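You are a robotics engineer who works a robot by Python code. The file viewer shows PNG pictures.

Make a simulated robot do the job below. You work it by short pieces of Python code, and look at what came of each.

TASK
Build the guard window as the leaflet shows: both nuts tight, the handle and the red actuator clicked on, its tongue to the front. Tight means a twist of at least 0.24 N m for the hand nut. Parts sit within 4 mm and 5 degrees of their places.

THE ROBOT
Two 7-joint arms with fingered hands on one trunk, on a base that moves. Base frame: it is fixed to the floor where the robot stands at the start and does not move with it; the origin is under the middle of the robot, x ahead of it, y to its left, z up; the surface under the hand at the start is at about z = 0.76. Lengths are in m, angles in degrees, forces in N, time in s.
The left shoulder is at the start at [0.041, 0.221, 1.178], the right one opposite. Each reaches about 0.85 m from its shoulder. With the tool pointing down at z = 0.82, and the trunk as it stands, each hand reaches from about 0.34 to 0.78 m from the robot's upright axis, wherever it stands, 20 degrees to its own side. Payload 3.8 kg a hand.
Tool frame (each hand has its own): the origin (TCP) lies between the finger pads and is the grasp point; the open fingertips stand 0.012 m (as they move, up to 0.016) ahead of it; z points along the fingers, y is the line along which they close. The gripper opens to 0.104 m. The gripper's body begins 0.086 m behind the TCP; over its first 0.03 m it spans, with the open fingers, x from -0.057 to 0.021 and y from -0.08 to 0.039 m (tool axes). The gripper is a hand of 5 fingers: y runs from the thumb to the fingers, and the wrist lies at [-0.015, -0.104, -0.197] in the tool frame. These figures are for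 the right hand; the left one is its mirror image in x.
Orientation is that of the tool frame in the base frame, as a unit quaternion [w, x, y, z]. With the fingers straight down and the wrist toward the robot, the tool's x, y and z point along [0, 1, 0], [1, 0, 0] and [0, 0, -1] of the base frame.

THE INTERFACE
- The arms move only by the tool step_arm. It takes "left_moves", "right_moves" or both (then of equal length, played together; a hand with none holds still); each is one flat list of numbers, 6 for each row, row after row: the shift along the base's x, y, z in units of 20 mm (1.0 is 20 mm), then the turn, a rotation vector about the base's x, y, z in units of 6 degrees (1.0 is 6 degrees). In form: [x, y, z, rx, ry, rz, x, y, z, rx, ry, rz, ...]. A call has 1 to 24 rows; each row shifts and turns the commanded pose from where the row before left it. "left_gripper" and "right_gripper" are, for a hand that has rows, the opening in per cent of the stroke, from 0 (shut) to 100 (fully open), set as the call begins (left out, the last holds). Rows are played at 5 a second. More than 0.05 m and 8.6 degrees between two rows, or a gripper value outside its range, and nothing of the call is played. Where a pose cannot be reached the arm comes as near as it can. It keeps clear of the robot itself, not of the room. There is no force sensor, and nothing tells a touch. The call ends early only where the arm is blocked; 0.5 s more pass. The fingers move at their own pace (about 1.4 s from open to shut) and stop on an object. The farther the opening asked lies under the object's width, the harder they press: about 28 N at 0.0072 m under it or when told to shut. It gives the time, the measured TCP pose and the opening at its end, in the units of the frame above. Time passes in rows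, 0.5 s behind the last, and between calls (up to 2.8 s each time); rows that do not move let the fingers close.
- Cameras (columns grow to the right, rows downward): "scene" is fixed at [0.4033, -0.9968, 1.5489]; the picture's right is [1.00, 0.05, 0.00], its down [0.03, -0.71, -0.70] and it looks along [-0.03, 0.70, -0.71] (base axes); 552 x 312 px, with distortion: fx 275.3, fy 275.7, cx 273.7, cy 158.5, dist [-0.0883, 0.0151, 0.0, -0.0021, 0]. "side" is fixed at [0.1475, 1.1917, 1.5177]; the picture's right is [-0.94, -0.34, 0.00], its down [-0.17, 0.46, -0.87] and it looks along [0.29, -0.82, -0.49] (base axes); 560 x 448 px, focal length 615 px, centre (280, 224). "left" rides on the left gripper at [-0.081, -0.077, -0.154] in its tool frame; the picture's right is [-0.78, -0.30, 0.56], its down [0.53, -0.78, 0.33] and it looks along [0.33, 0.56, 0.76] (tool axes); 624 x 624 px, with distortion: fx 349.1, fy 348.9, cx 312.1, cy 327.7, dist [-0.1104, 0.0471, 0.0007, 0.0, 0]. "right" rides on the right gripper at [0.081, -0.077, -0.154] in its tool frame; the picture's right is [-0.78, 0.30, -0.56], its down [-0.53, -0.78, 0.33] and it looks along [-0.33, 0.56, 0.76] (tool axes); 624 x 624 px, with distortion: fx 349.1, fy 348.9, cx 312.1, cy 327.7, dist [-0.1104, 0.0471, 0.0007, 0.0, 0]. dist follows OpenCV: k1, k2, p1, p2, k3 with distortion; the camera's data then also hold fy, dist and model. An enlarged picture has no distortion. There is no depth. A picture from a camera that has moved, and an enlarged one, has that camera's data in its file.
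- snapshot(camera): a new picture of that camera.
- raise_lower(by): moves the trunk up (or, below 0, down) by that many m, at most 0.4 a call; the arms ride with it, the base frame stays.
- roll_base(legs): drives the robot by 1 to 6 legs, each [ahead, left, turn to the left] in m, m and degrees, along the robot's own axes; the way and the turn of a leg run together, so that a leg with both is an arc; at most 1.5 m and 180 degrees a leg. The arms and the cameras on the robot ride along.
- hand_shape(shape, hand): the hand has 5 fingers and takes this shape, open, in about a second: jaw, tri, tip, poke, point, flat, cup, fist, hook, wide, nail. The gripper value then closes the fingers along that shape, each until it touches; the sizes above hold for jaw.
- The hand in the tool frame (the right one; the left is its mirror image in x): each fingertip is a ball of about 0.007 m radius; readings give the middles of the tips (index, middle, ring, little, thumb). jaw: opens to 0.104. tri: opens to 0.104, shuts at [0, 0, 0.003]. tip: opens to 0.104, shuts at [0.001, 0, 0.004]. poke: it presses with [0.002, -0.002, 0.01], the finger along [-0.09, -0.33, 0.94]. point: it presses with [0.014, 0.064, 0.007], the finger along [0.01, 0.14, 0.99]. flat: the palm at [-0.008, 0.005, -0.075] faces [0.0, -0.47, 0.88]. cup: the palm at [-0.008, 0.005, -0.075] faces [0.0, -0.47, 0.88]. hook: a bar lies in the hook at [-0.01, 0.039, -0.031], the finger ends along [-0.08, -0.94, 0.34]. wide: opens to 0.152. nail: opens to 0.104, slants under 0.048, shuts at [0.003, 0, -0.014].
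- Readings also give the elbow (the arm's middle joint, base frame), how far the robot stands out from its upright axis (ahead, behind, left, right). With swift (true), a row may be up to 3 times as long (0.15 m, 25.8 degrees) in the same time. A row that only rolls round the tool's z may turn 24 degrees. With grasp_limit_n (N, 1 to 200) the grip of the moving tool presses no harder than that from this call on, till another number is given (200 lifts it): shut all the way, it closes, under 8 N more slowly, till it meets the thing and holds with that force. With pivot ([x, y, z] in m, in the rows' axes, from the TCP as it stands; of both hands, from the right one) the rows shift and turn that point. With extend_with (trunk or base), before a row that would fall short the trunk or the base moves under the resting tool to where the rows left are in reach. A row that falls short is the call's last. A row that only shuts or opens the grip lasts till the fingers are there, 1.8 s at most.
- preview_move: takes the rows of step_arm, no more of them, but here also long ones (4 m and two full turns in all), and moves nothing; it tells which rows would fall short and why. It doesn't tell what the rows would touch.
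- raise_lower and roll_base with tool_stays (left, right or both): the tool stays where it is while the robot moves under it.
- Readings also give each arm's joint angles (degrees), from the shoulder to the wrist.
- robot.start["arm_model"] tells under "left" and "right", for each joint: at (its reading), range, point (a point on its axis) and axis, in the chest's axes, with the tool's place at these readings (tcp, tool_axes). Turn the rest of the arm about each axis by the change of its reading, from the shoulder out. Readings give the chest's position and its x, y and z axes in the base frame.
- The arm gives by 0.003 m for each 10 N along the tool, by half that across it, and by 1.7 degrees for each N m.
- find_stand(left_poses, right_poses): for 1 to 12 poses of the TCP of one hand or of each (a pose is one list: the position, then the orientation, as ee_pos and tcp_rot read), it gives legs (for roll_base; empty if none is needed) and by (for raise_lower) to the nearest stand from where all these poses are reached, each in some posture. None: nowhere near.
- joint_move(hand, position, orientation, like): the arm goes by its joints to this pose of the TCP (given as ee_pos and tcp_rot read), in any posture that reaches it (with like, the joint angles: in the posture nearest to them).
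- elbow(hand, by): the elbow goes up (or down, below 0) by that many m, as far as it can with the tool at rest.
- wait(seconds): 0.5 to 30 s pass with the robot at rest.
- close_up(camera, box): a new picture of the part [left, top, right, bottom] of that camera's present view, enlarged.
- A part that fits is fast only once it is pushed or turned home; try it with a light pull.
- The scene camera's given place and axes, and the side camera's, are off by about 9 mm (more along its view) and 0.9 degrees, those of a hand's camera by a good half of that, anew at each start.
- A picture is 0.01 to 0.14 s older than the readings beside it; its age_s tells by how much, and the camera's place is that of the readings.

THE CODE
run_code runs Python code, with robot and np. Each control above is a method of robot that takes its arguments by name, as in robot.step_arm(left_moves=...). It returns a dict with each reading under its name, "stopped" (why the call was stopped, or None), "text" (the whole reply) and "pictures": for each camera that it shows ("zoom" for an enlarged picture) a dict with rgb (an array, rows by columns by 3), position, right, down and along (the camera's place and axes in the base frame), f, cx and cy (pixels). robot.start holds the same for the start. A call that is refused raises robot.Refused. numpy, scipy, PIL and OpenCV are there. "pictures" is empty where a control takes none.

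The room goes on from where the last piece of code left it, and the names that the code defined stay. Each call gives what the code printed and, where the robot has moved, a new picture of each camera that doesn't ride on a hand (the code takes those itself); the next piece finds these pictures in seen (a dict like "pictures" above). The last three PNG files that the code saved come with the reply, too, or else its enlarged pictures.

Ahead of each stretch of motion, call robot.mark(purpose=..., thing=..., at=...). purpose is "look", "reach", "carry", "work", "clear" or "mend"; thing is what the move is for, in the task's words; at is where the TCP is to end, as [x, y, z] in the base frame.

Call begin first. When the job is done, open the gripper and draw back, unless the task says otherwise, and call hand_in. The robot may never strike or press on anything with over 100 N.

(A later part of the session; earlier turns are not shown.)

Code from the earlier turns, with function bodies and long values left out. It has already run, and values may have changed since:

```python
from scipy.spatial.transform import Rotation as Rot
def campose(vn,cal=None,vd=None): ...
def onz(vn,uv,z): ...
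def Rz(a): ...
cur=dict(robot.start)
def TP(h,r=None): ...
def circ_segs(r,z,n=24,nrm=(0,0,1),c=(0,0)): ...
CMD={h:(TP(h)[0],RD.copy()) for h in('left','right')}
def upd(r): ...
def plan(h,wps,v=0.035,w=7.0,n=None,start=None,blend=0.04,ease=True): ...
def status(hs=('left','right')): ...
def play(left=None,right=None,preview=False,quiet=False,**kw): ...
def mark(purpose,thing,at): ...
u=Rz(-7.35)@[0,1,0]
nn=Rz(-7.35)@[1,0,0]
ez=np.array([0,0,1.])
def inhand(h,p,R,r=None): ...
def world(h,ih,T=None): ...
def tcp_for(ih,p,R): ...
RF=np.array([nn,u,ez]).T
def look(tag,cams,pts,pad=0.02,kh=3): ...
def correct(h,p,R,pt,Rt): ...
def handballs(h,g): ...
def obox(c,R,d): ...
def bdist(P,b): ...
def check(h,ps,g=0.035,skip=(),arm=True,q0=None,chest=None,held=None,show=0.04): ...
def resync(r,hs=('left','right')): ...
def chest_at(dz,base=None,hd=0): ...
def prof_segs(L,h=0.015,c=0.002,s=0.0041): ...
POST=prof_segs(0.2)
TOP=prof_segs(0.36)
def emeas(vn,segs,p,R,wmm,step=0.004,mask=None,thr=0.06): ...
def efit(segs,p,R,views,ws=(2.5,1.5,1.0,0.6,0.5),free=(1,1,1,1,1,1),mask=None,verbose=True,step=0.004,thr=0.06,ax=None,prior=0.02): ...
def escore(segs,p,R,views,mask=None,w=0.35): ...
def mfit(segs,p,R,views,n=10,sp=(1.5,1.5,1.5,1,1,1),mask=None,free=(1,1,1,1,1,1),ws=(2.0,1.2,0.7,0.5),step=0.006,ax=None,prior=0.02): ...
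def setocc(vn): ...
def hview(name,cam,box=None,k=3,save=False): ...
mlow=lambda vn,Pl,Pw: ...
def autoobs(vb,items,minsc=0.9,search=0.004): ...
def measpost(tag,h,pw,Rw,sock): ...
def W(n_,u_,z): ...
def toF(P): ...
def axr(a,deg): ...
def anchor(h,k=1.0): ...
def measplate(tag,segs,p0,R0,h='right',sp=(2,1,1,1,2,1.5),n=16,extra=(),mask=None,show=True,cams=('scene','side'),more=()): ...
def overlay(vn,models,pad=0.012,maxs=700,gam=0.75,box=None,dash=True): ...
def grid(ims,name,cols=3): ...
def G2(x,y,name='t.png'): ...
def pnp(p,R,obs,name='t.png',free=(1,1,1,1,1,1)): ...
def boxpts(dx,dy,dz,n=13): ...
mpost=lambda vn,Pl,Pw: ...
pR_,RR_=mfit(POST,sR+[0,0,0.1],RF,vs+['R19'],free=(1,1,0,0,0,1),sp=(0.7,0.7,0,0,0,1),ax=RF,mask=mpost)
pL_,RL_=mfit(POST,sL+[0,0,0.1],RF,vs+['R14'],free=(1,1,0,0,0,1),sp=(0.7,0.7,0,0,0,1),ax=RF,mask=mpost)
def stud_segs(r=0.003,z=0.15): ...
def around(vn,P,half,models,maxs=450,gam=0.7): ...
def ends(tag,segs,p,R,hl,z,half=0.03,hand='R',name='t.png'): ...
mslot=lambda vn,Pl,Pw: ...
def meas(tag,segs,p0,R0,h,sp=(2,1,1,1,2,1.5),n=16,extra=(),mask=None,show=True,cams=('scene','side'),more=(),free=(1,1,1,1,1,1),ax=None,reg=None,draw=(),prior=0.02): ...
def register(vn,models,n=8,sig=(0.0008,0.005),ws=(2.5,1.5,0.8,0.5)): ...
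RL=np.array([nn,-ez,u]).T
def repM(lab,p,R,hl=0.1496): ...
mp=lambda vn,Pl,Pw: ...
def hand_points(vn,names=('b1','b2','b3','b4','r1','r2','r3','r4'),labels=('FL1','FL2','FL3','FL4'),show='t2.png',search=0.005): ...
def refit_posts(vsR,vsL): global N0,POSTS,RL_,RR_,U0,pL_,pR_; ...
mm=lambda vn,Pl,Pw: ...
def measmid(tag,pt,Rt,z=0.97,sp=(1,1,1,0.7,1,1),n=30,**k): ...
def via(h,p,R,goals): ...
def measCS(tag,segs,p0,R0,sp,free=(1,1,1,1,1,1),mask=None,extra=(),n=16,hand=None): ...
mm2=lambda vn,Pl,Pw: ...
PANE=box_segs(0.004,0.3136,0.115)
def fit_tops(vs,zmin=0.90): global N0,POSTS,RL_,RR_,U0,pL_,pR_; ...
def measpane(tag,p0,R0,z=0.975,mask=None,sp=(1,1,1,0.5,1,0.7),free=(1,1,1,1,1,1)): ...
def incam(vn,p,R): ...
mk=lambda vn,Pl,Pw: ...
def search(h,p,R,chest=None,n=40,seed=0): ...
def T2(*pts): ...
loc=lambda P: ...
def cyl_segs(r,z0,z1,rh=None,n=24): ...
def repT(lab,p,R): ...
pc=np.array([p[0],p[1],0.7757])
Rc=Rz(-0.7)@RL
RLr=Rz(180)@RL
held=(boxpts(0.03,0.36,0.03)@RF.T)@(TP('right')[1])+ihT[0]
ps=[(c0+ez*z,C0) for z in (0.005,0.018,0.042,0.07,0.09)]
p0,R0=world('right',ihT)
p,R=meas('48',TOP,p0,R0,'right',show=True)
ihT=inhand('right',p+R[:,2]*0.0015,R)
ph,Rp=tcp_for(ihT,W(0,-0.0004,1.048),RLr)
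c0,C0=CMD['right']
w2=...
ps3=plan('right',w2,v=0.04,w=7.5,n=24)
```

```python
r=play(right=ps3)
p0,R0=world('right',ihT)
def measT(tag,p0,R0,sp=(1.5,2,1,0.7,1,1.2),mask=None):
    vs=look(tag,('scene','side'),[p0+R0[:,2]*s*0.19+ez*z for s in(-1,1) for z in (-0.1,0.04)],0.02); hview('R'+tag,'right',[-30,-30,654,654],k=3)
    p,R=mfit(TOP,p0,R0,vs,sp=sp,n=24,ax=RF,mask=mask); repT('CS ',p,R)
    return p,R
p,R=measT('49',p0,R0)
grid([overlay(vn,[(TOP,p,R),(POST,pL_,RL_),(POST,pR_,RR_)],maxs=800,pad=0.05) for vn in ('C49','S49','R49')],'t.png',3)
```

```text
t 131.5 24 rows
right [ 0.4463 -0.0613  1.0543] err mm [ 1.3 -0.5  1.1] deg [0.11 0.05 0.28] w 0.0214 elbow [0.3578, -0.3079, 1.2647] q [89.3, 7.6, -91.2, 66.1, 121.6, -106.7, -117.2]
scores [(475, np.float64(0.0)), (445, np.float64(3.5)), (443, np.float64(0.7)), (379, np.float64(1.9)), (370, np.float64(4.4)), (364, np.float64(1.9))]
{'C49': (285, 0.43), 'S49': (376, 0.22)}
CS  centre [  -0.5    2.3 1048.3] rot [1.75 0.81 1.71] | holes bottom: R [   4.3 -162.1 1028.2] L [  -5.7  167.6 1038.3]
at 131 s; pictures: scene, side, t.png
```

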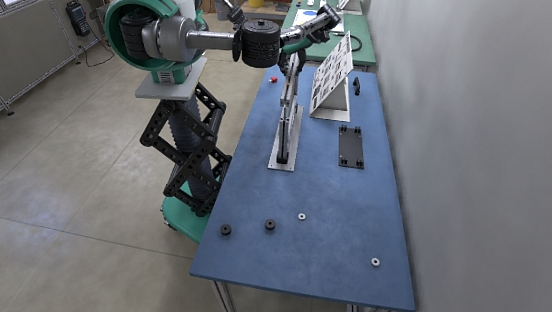

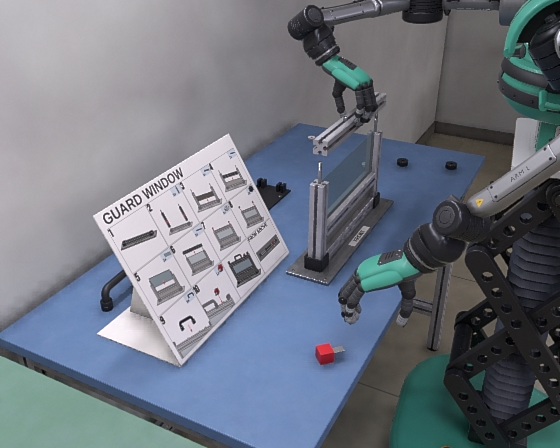

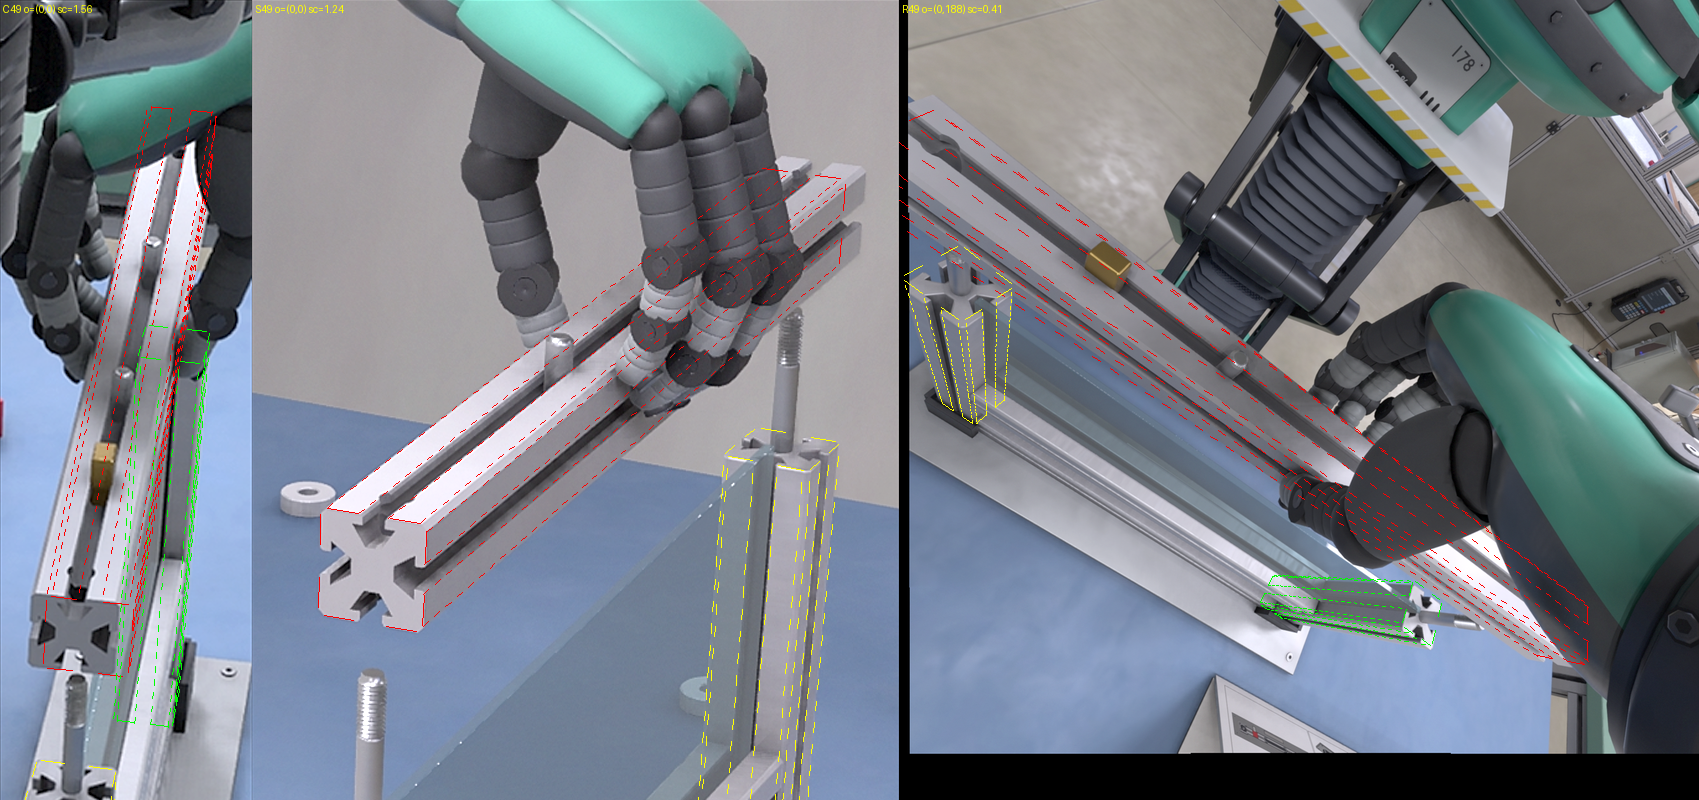

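```python
p1=p+nn*(-0.0025); R1=Rz(-0.85)@R
p,R=mfit(TOP,p1,R1,['C49','S49'],sp=(0.7,1,0.7,0.5,0.7,0.4),n=24,ax=RF); repT('CS ',p,R)
def endsT(tag,p,R,half=0.035,dz=-0.02,name='t.png'):
    ms=[(TOP,p,R),(POST+stud_segs(0.003,0.148),pL_,RL_),(POST+stud_segs(0.003,0.148),pR_,RR_)]
    grid([around(c+tag,p+u*s*0.17+ez*dz,half,ms,maxs=520) for s in(-1,1) for c in 'CSR'],name,3)
endsT('49',p,R)
print(len(TOP),set(s[3] for s in TOP))
```

```text
scores [(741, np.float64(0.0)), (739, np.float64(0.1)), (736, np.float64(0.1)), (736, np.float64(0.1)), (736, np.float64(0.1)), (736, np.float64(0.1))]
{'C49': (433, 0.32), 'S49': (492, 0.3)}
CS  centre [  -2.    -2.4 1049.2] rot [0.86 1.31 0.64] | holes bottom: R [  -0.4 -167.1 1031.7] L [  -4.2  162.8 1036.7]
32 {'long', 'end'}
at 131 s; pictures: t.png
```

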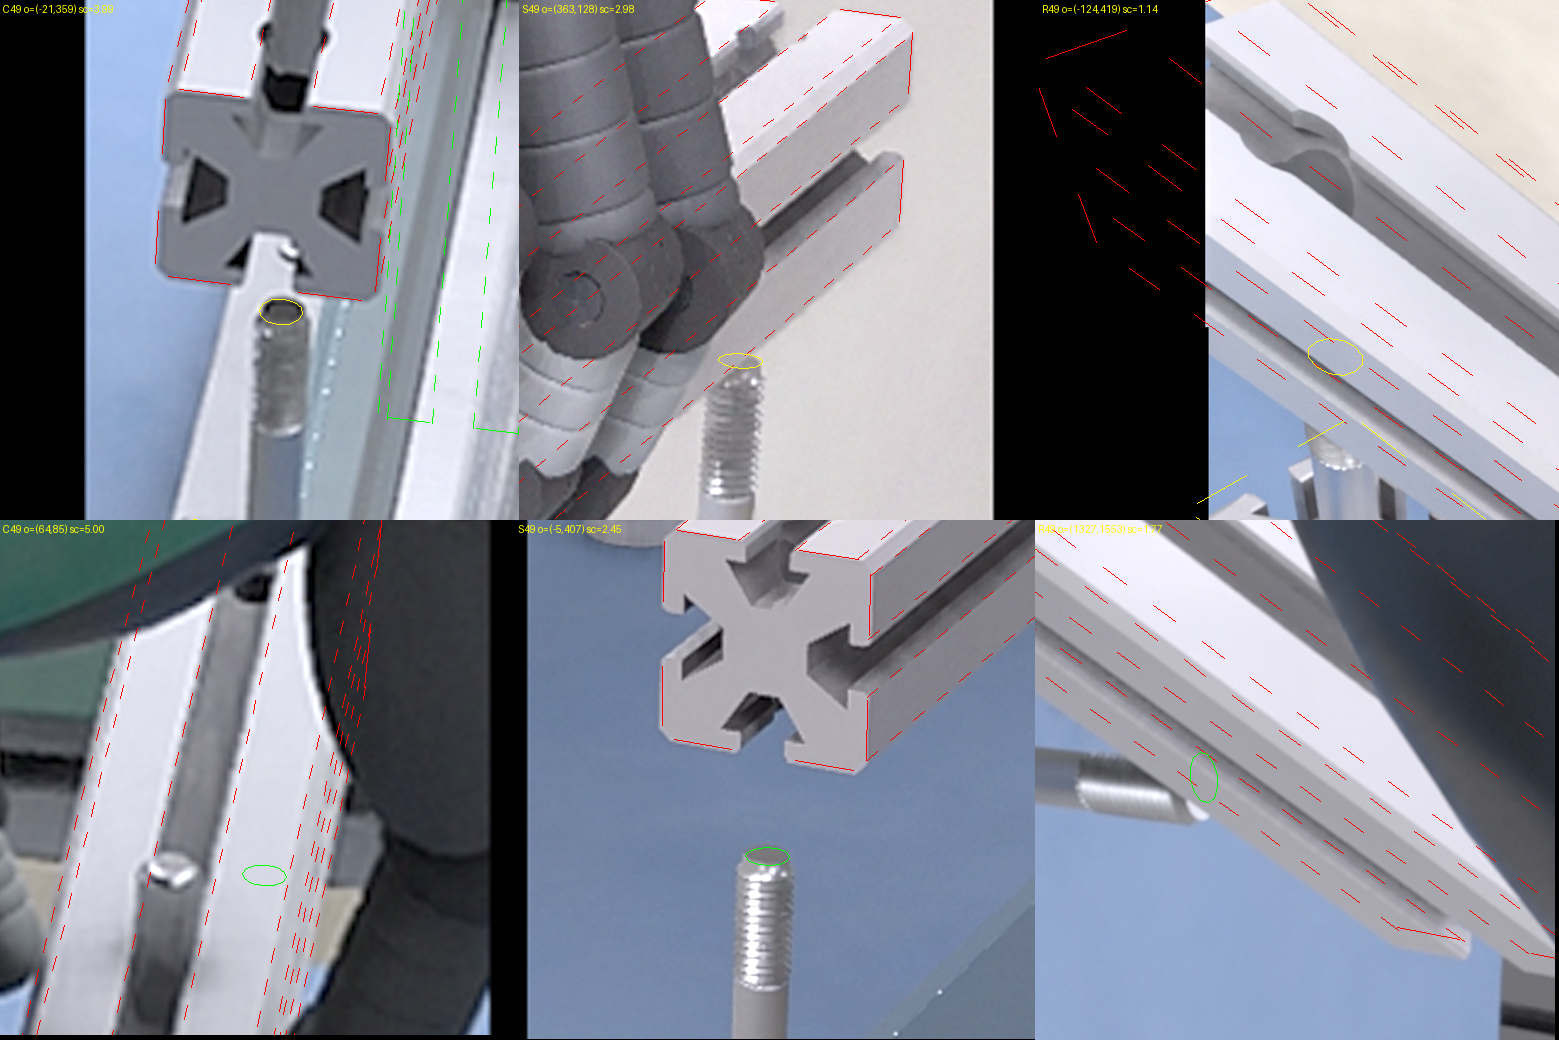

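```python
tipR=T2((281,311),(737,361)); print('tipR',toF(tipR)*1e3)
print('tipL on z',toF(onz(*G2(765,855),tipR[2]))*1e3)
register('R49',[(POST,pR_,RR_,lambda vn,Pl,Pw:False),(POST,pL_,RL_,lambda vn,Pl,Pw:False),(TOP,p,R,lambda vn,Pl,Pw:Pl[2]<0 and Pl[2]>-0.14)],n=8)
pt=W(0.0001,-0.0004,1.0168+0.015+0.004); Rt=RLr
c,C=correct('right',p,R,pt,Rt)
ps=plan('right',[(c,C)],v=0.008,w=1.0); ps+=[ps[-1]]
play(right=ps)
p,R=measT('50',pt,Rt,sp=(1,1.2,0.8,0.5,0.8,0.6))
register('R50',[(POST,pR_,RR_,lambda vn,Pl,Pw:False),(POST,pL_,RL_,lambda vn,Pl,Pw:False),(TOP,p,R,lambda vn,Pl,Pw:Pl[2]<0 and Pl[2]>-0.14)],n=8)
endsT('50',p,R)
```

```text
[ 0.4253 -0.2241  1.0168] {'C49': [0.5, -0.1], 'S49': [0.3, 0.1]}
tipR [   0.4974 -165.5961 1016.7721]
tipL on z [   0.3608  164.9177 1016.7721]
reg R49 [566, 505, 484, 377] [ 0.2 -2.4  0.3] [0.03 0.02 0.25]
t 132.4 4 rows
right [ 0.448  -0.0594  1.041 ] err mm [ 0.8 -0.4  1.1] deg [0.31 0.11 0.12] w 0.0214 elbow [0.3549, -0.3082, 1.259] q [88.4, 6.9, -91.9, 65.6, 119.8, -105.5, -116.8]
scores [(736, np.float64(0.0)), (736, np.float64(0.0)), (736, np.float64(0.0)), (736, np.float64(0.0)), (736, np.float64(0.0)), (736, np.float64(0.0))]
{'C50': (418, 0.35), 'S50': (505, 0.3)}
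CS  centre [  -0.2   -0.3 1036.5] rot [ 0.06 -0.08 -0.17] | holes bottom: R [  -0.6 -165.3 1021.3] L [   0.3  164.7 1021.6]
reg R50 [500, 499, 498, 474] [-0.5  2.   1.4] [0.09 0.59 0.24]
at 132 s; pictures: scene, side, t.png
```

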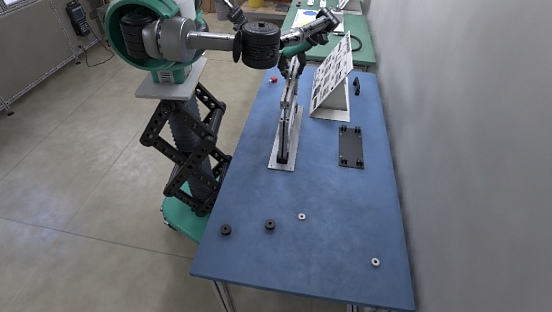

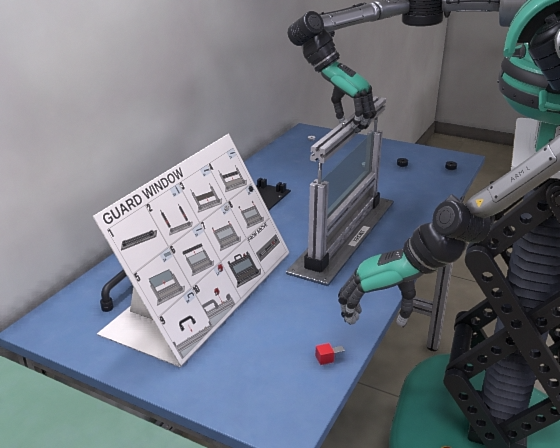

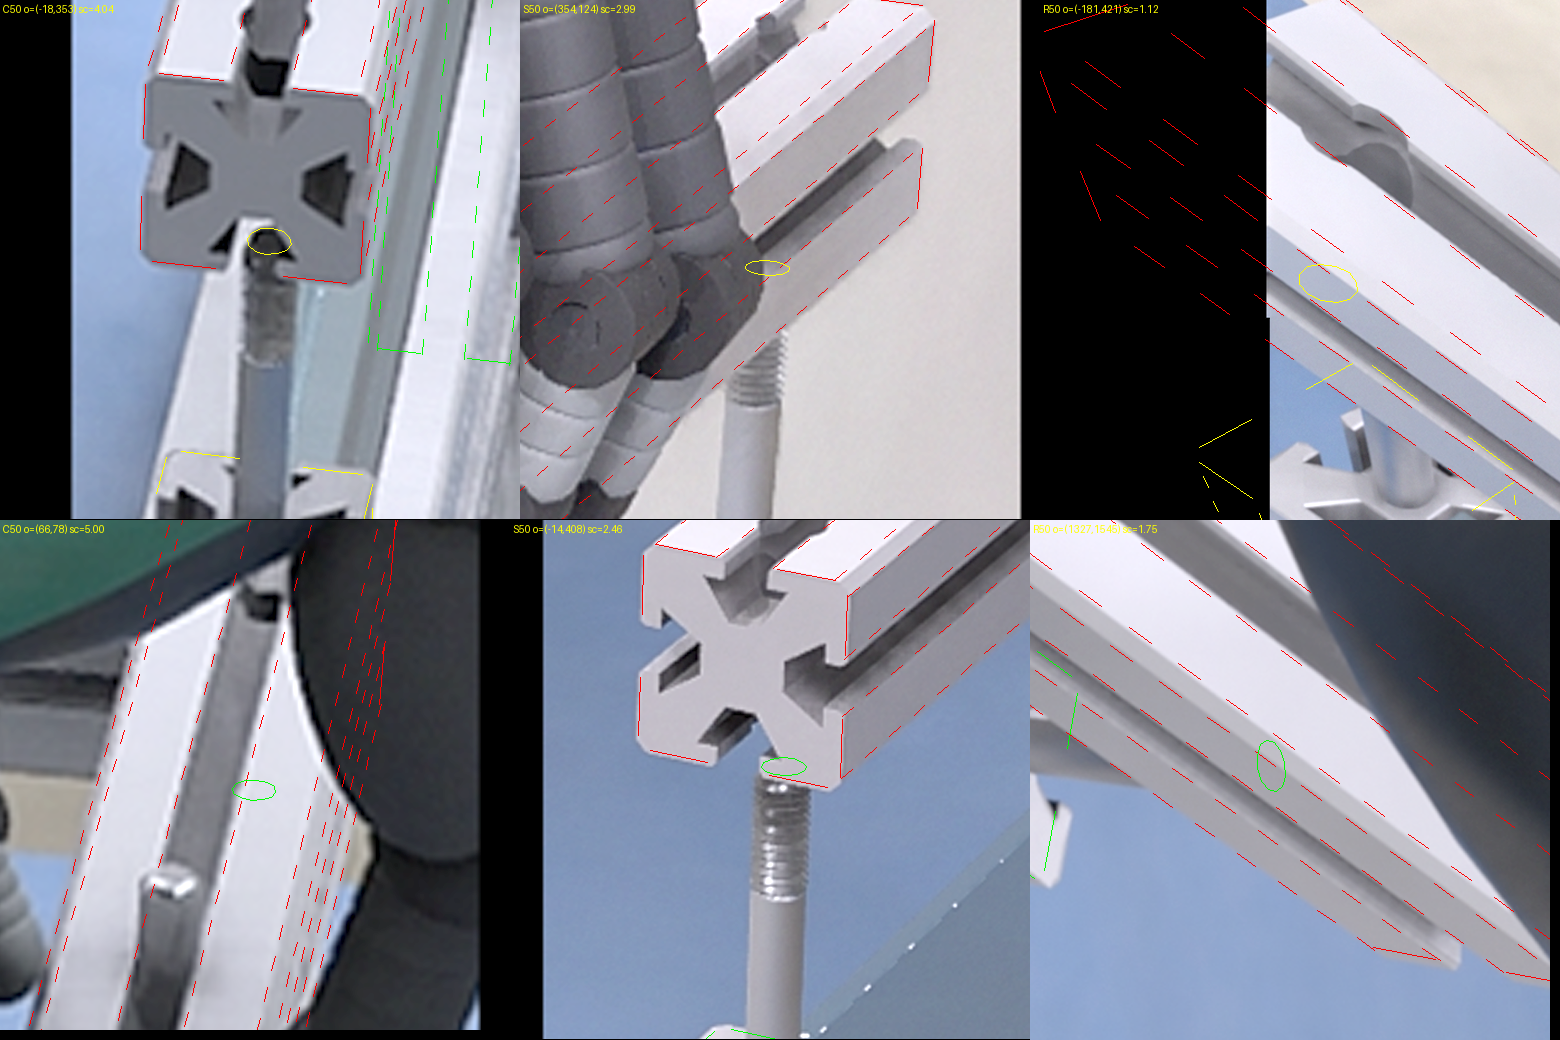

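```python
c0,C0=CMD['right']
ds=[nn*0.0005+ez*z for z in (-0.002,-0.005,-0.008,-0.012,-0.016,-0.020,-0.025,-0.025)]
play(right=[(c0+d,C0) for d in ds])
p,R=measT('51',p+ds[-1],R,sp=(1,1.2,1.5,0.8,0.8,0.6))
pp,RP=W(0,-0.0005,0.9178),RF
ms=[(TOP,p,R),(PANE,pp,RP),(POST+stud_segs(0.003,0.148),pL_,RL_),(POST+stud_segs(0.003,0.148),pR_,RR_)]
grid([around(c+'51',W(0,s*0.16,0.995),0.04,ms,maxs=600) for s in(-1,1) for c in 'CS']+[around(c+'49',W(0,s*0.145,0.975),0.02,ms[1:],maxs=600) for s,c in((-1,'C'),(1,'S'))],'t.png',3)
```

```text
t 134.2 8 rows
right [ 0.4462 -0.0588  1.0295] err mm [-1.5  0.3 14.6] deg [ 0.72 -0.14  0.29] w 0.0233 elbow [0.3568, -0.3068, 1.2544] q [87.8, 6.7, -93.0, 65.0, 119.6, -104.3, -118.2]
scores [(329, np.float64(0.0)), (301, np.float64(4.6)), (297, np.float64(4.0)), (294, np.float64(3.8)), (281, np.float64(4.8)), (278, np.float64(7.9))]
{'C51': (279, 0.45), 'S51': (248, 0.27)}
CS  centre [   1.6    2.5 1015.3] rot [-1.05 -1.26 -0.63] | holes bottom: R [   0.1 -162.8 1003.3] L [  3.7 167.1 997.3]
at 134 s; pictures: scene, side, t.png
```

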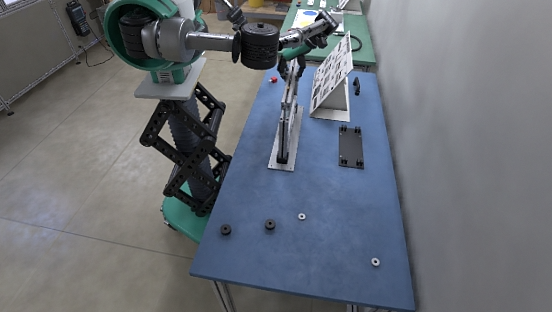

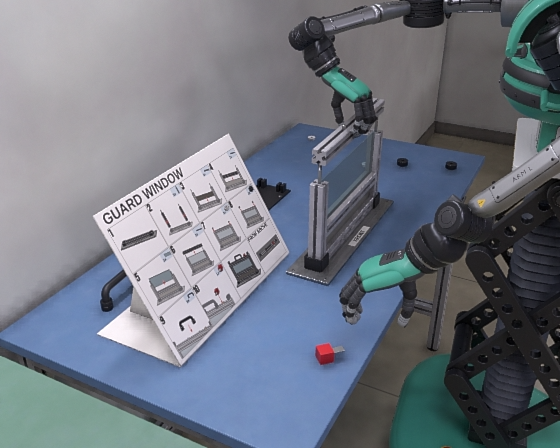

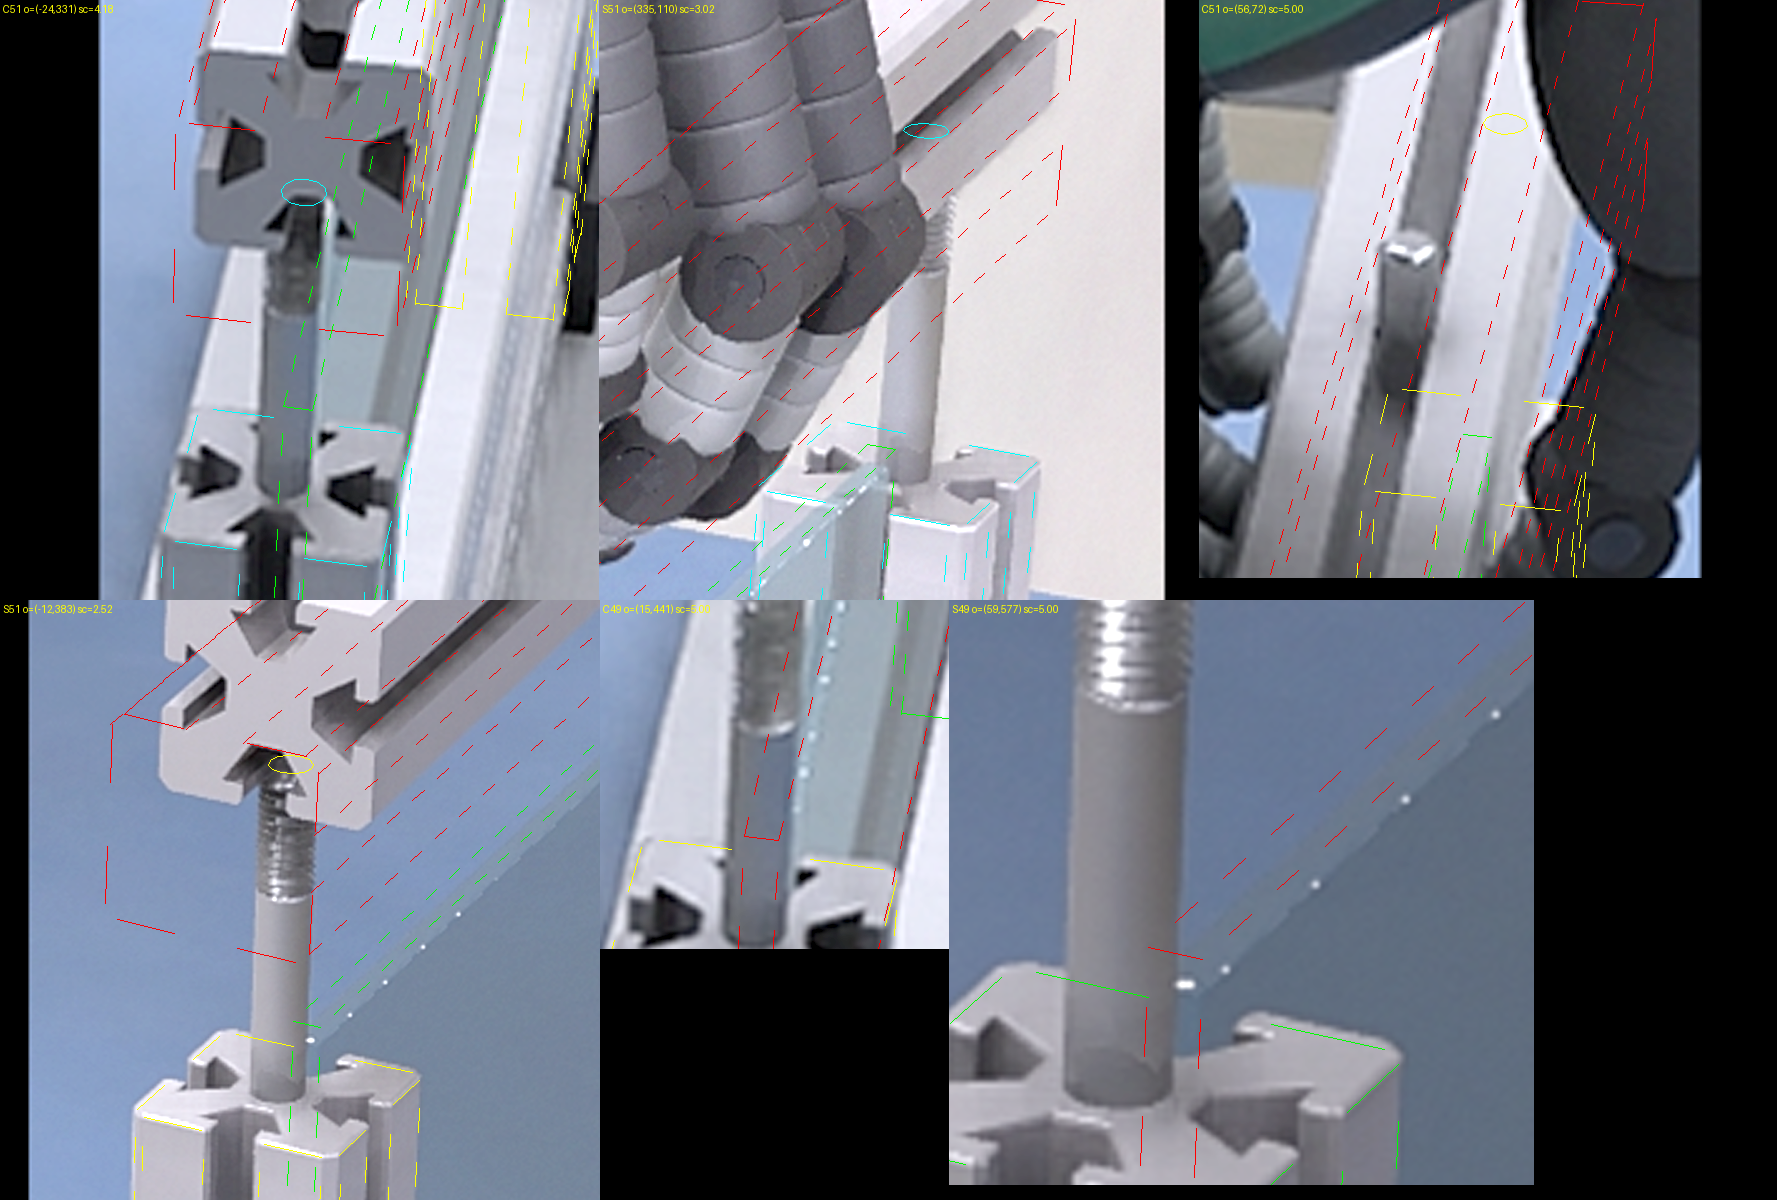

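```python
p0=W(0.001,-0.001,1.030)
p,R=mfit(TOP,p0,RLr,['C51','S51'],sp=(1.5,1.5,1.5,0.8,1.5,0.6),n=40,ax=RF); repT('CS ',p,R)
ms=[(TOP+circ_segs(0.005,0,16)[:0],p,R),(POST+stud_segs(0.003,0.148),pL_,RL_),(POST+stud_segs(0.003,0.148),pR_,RR_)]
grid([around(c+'51',W(0,s*0.17,1.02),0.03,ms,maxs=600) for s in(-1,1) for c in 'CSR'],'t.png',3)
```

```text
scores [(730, np.float64(0.0)), (729, np.float64(0.3)), (729, np.float64(0.3)), (729, np.float64(0.3)), (729, np.float64(0.3)), (729, np.float64(0.3))]
{'C51': (426, 0.35), 'S51': (482, 0.28)}
CS  centre [  -0.4    0.2 1032. ] rot [-0.04 -0.45  0.86] | holes bottom: R [   2.3 -164.8 1017.1] L [  -2.8  165.2 1016.9]
at 134 s; pictures: t.png
```

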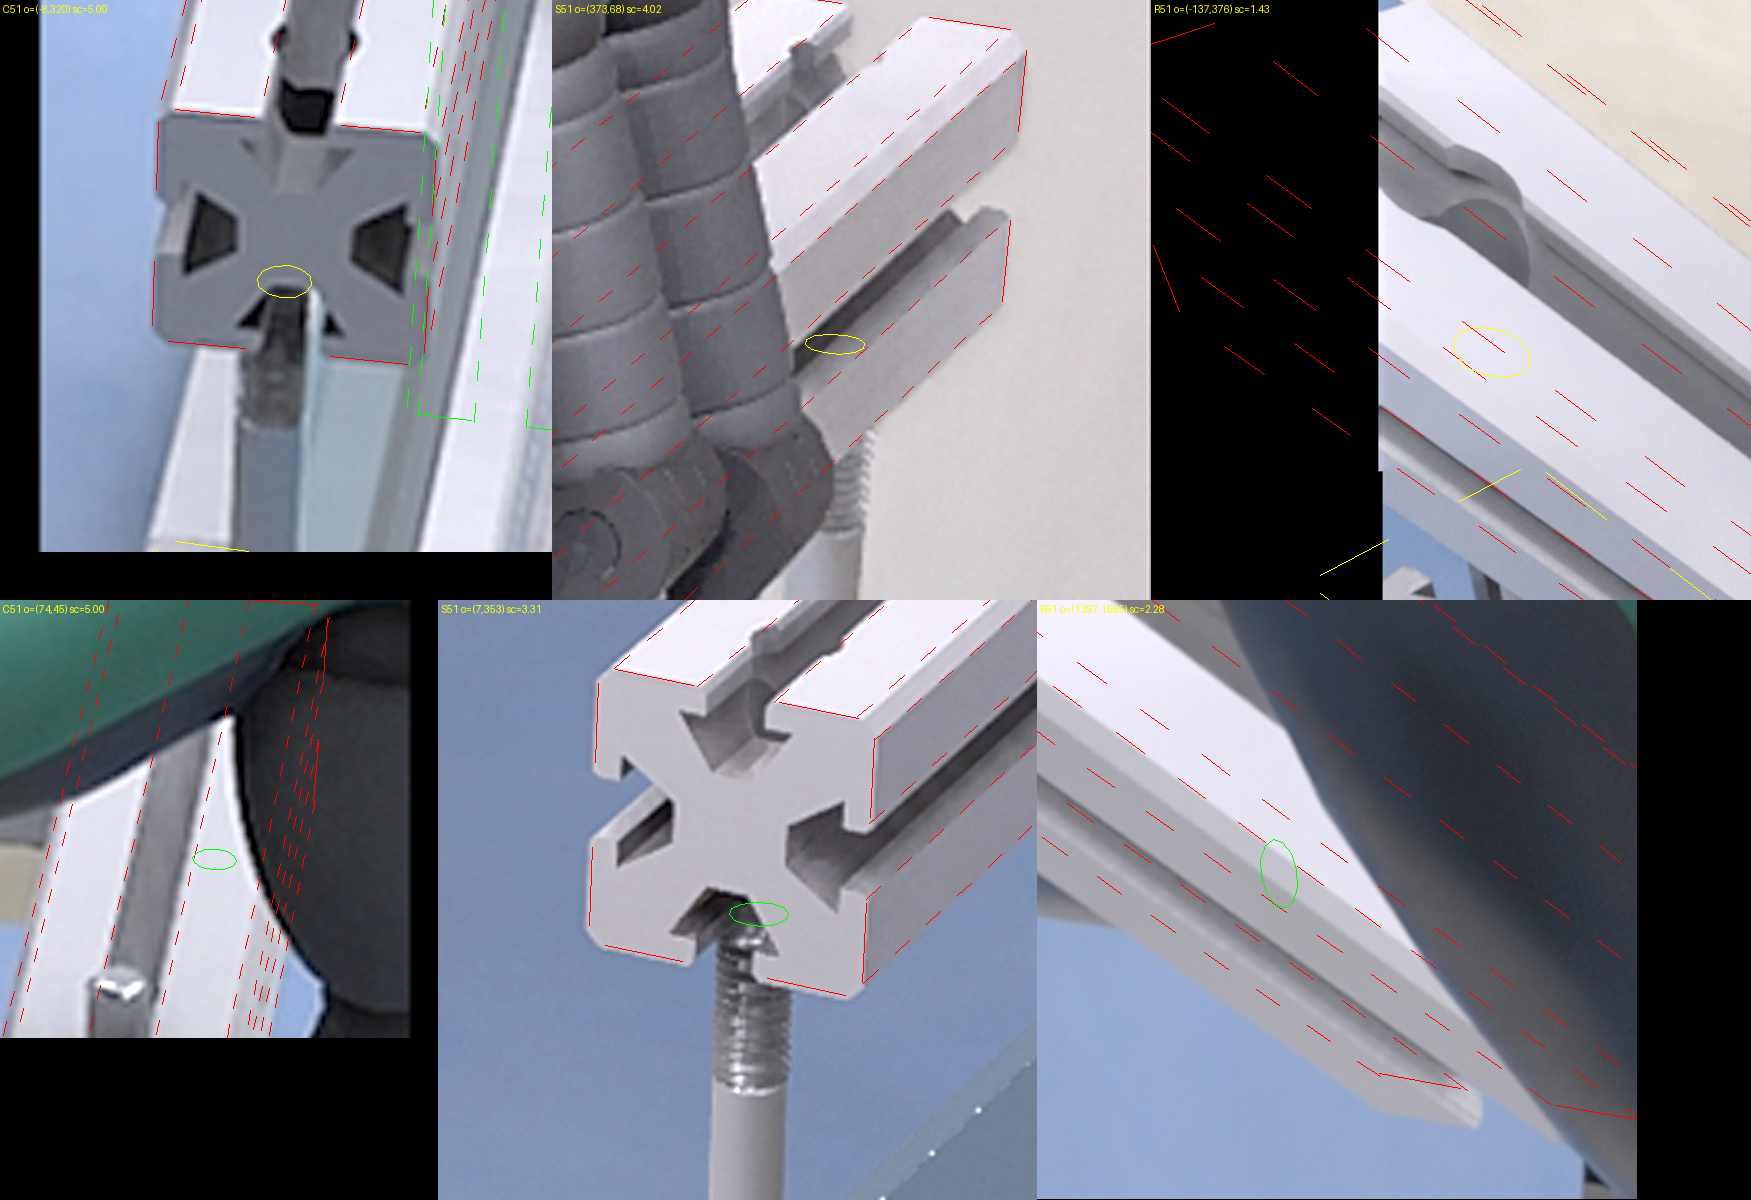

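```python
mark('mend','top rail',TP('right')[0]+ez*0.012)
piv=W(0,-0.165,1.0185); dR=axr(nn,1.3)
c1=c0+nn*0.0005+ez*(-0.0025); c1=piv+dR@(c1-piv); C1=dR@C0
ca,Ca=CMD['right']
ps=[(ca+ez*0.007,Ca),(ca+ez*0.015,Ca),(ca+ez*0.021,Ca),(c1,C1),(c1,C1),(c1,C1)]
play(right=ps)
p,R=measT('52',W(0,0,1.038),dR@RLr,sp=(1.5,1.5,1.5,0.8,1.0,0.6))
def endsT2(tag,p,R,half=0.03,z=1.02):
    ms=[(TOP,p,R),(POST+stud_segs(0.003,0.148),pL_,RL_),(POST+stud_segs(0.003,0.148),pR_,RR_)]
    grid([around(c+tag,W(0,s*0.17,z),half,ms,maxs=560) for s,c in((-1,'C'),(-1,'S'),(1,'S'))],'t.png',3)
endsT2('52',p,R)
```

```text
t 135.5 6 rows
right [ 0.4471 -0.0603  1.0414] err mm [-0.5 -0.7  0.3] deg [ 0.32 -0.22  0.21] w 0.0225 elbow [0.3578, -0.3124, 1.2608] q [88.4, 8.4, -91.4, 67.4, 119.9, -104.5, -117.0]
scores [(438, np.float64(0.0)), (428, np.float64(2.4)), (358, np.float64(1.4)), (354, np.float64(1.9)), (342, np.float64(2.5)), (313, np.float64(3.5))]
{'C52': (392, 0.35), 'S52': (282, 0.29)}
CS  centre [  -1.    -1.4 1037.6] rot [ 0.88 -0.88 -1.14] | holes bottom: R [  -3.9 -166.1 1020. ] L [   2.5  163.8 1025.1]
at 136 s; pictures: scene, side, t.png
```

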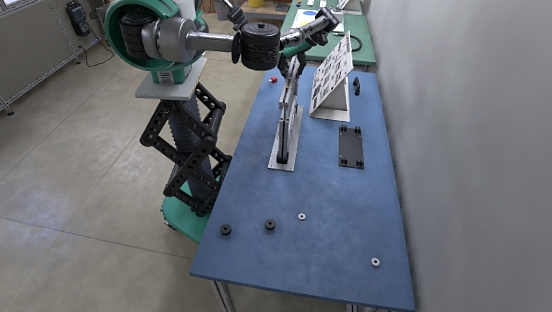

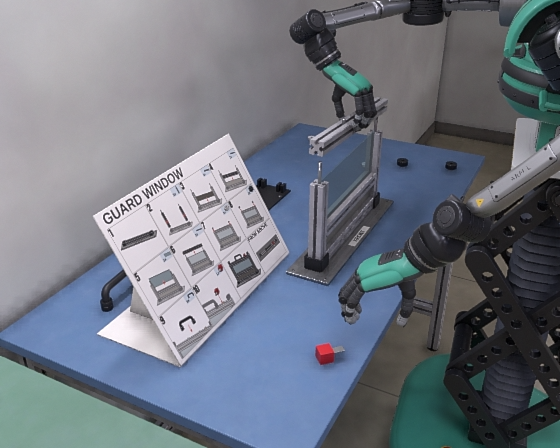

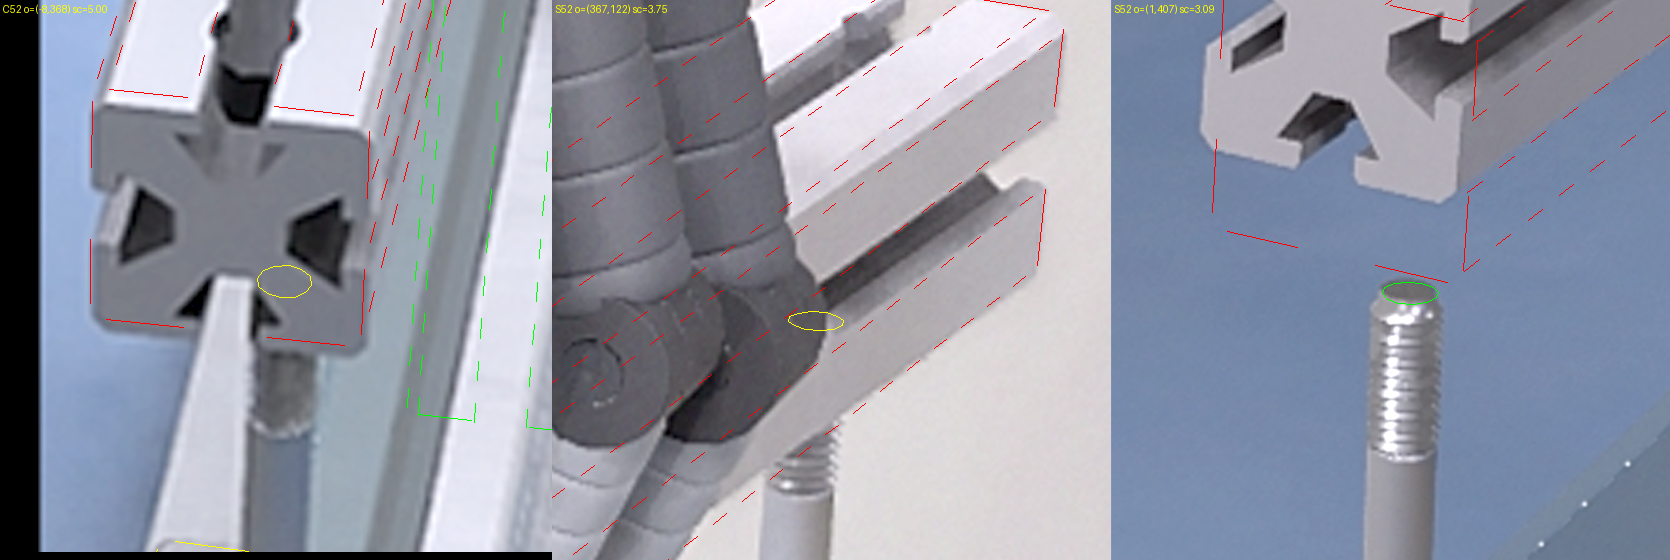

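```python
p,R=mfit(TOP,p+ez*0.004,axr(nn,2.0)@R,['C52','S52'],sp=(1,1.2,1.2,0.5,1.0,0.5),n=40,ax=RF); repT('CS ',p,R)
endsT2('52',p,R); print(cur['right_fingertips'])
def ihcam(tag,p,R):
    cp,cR=campose('R'+tag); return cR.T@(p-cp),cR.T@R
```

```text
scores [(727, np.float64(0.0)), (727, np.float64(0.0)), (727, np.float64(0.0)), (727, np.float64(0.0)), (727, np.float64(0.0)), (727, np.float64(0.0))]
{'C52': (399, 0.33), 'S52': (496, 0.25)}
CS  centre [   0.1   -2.7 1041.8] rot [ 2.38 -1.04 -1.44] | holes bottom: R [  -3.7 -166.9 1019.9] L [   4.3  162.7 1033.7]
[[0.0045, 0.0198, 0.0041], [-0.0109, 0.0198, 0.0035], [-0.0277, 0.0176, -0.0003], [-0.0426, 0.0144, -0.012], [0.0011, -0.019, 0.0024]]
at 136 s; pictures: t.png
```

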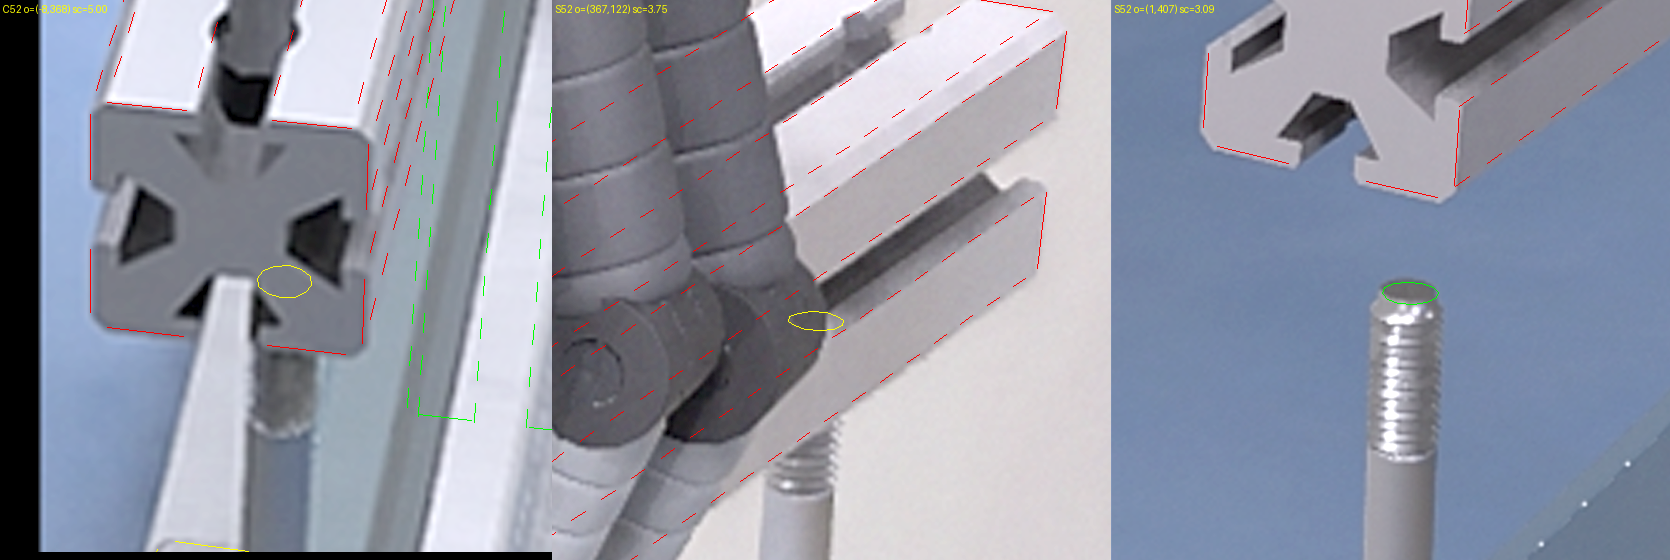

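```python
for tag in ('53','54'):
    p,R=measT(tag,p,R,sp=(1.5,1.2,1.2,0.5,0.8,0.8))
    if tag=='53':
        r=robot.wait(seconds=0.7); upd(r); status(['right'])
endsT2('54',p,R)
```

```text
scores [(727, np.float64(0.0)), (727, np.float64(0.0)), (727, np.float64(0.0)), (727, np.float64(0.0)), (727, np.float64(0.0)), (727, np.float64(0.0))]
{'C53': (395, 0.33), 'S53': (499, 0.26)}
CS  centre [  -0.    -2.6 1041.8] rot [ 2.38 -1.05 -1.43] | holes bottom: R [  -3.7 -166.8 1019.9] L [   4.3  162.8 1033.7]
right [ 0.4472 -0.06    1.0412] err mm [-0.4 -0.4  0.1] deg [ 0.24 -0.14  0.13] w 0.0225 elbow [0.3578, -0.3124, 1.2608] q [88.4, 8.4, -91.4, 67.4, 119.9, -104.6, -117.0]
scores [(729, np.float64(0.0)), (729, np.float64(0.0)), (729, np.float64(0.0)), (729, np.float64(0.0)), (728, np.float64(0.0)), (728, np.float64(0.0))]
{'C54': (399, 0.32), 'S54': (512, 0.29)}
CS  centre [   0.2   -2.5 1041.5] rot [ 2.33 -0.94 -1.47] | holes bottom: R [  -3.6 -166.7 1019.7] L [   4.5  162.9 1033.2]
at 136 s; pictures: scene, side, t.png
```

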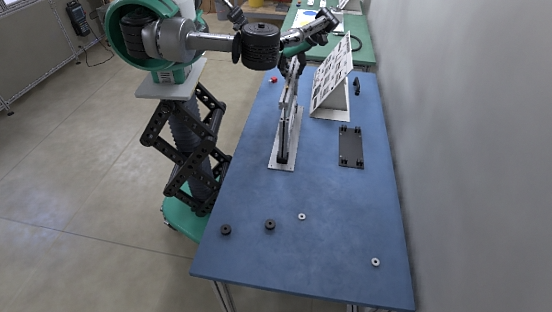

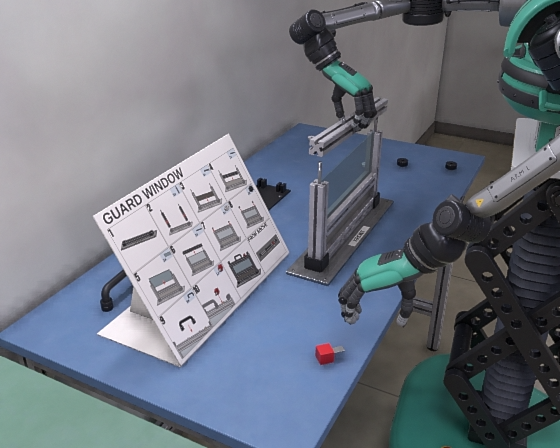

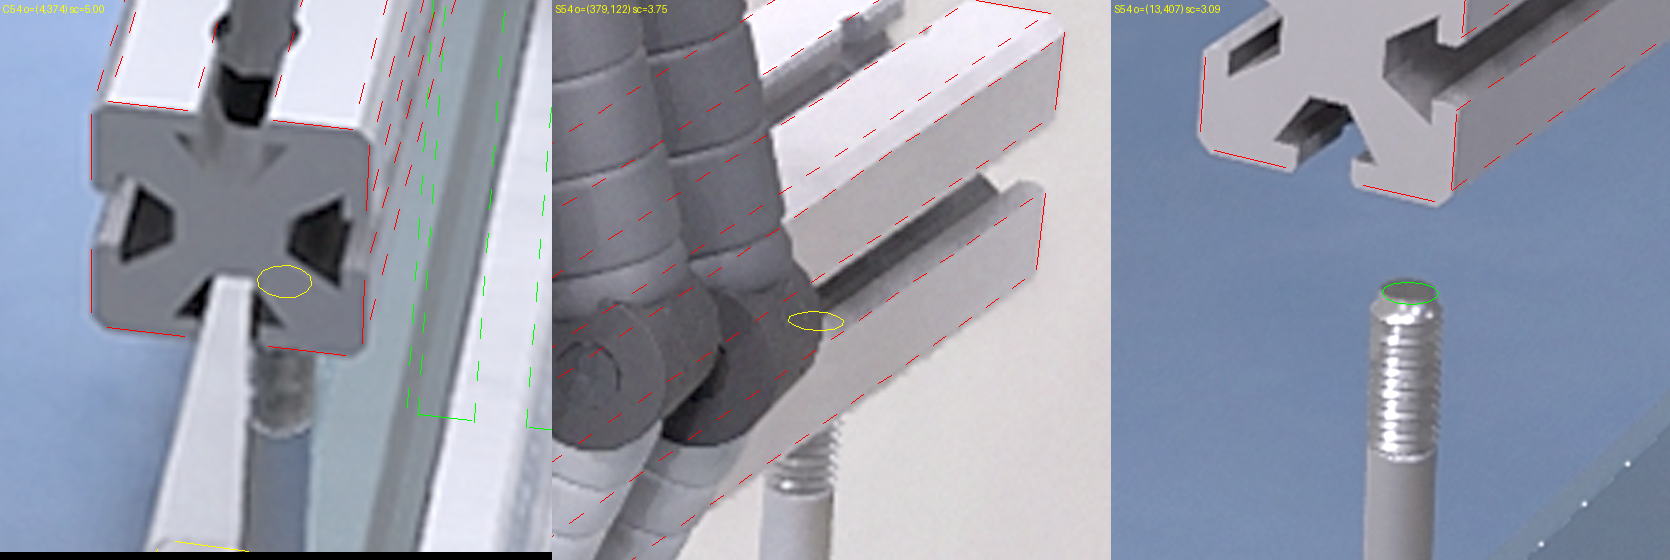

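```python
def railpose(hole,tilt,yaw=0):
    Rt=Rz(yaw)@axr(nn,tilt)@RLr; return hole-Rt@np.array([0,0.015,0.165]),Rt
pt,Rt=railpose(W(0.0004,-0.1656,1.0186),2.1,-0.1); repT('goal',pt,Rt)
c,C=correct('right',p,R,pt,Rt)
ps=plan('right',[(c,C)],v=0.003,w=0.8,ease=False); ps+=[ps[-1]]*2
play(right=ps)
p,R=measT('55',pt,Rt,sp=(1.2,1.2,1.2,0.5,0.8,0.7)); endsT2('55',p,R)
```

```text
goal centre [   0.6   -1.3 1039.6] rot [ 2.1 -0.  -0.1] | holes bottom: R [   0.4 -165.6 1018.6] L [   0.8  164.2 1030.7]
t 137.7 5 rows
right [ 0.4479 -0.0596  1.0406] err mm [-0.2 -1.3  1.3] deg [ 0.35  0.06 -0.12] w 0.0226 elbow [0.3566, -0.307, 1.2566] q [88.0, 7.0, -91.5, 64.9, 120.1, -106.1, -118.7]
scores [(706, np.float64(0.0)), (700, np.float64(0.2)), (699, np.float64(0.2)), (699, np.float64(0.2)), (699, np.float64(0.2)), (699, np.float64(0.2))]
{'C55': (417, 0.38), 'S55': (473, 0.26)}
CS  centre [   0.9   -0.8 1039.7] rot [ 2.08  0.15 -0.16] | holes bottom: R [   0.5 -165.2 1018.7] L [   1.2  164.6 1030.7]
at 138 s; pictures: scene, side, t.png
```

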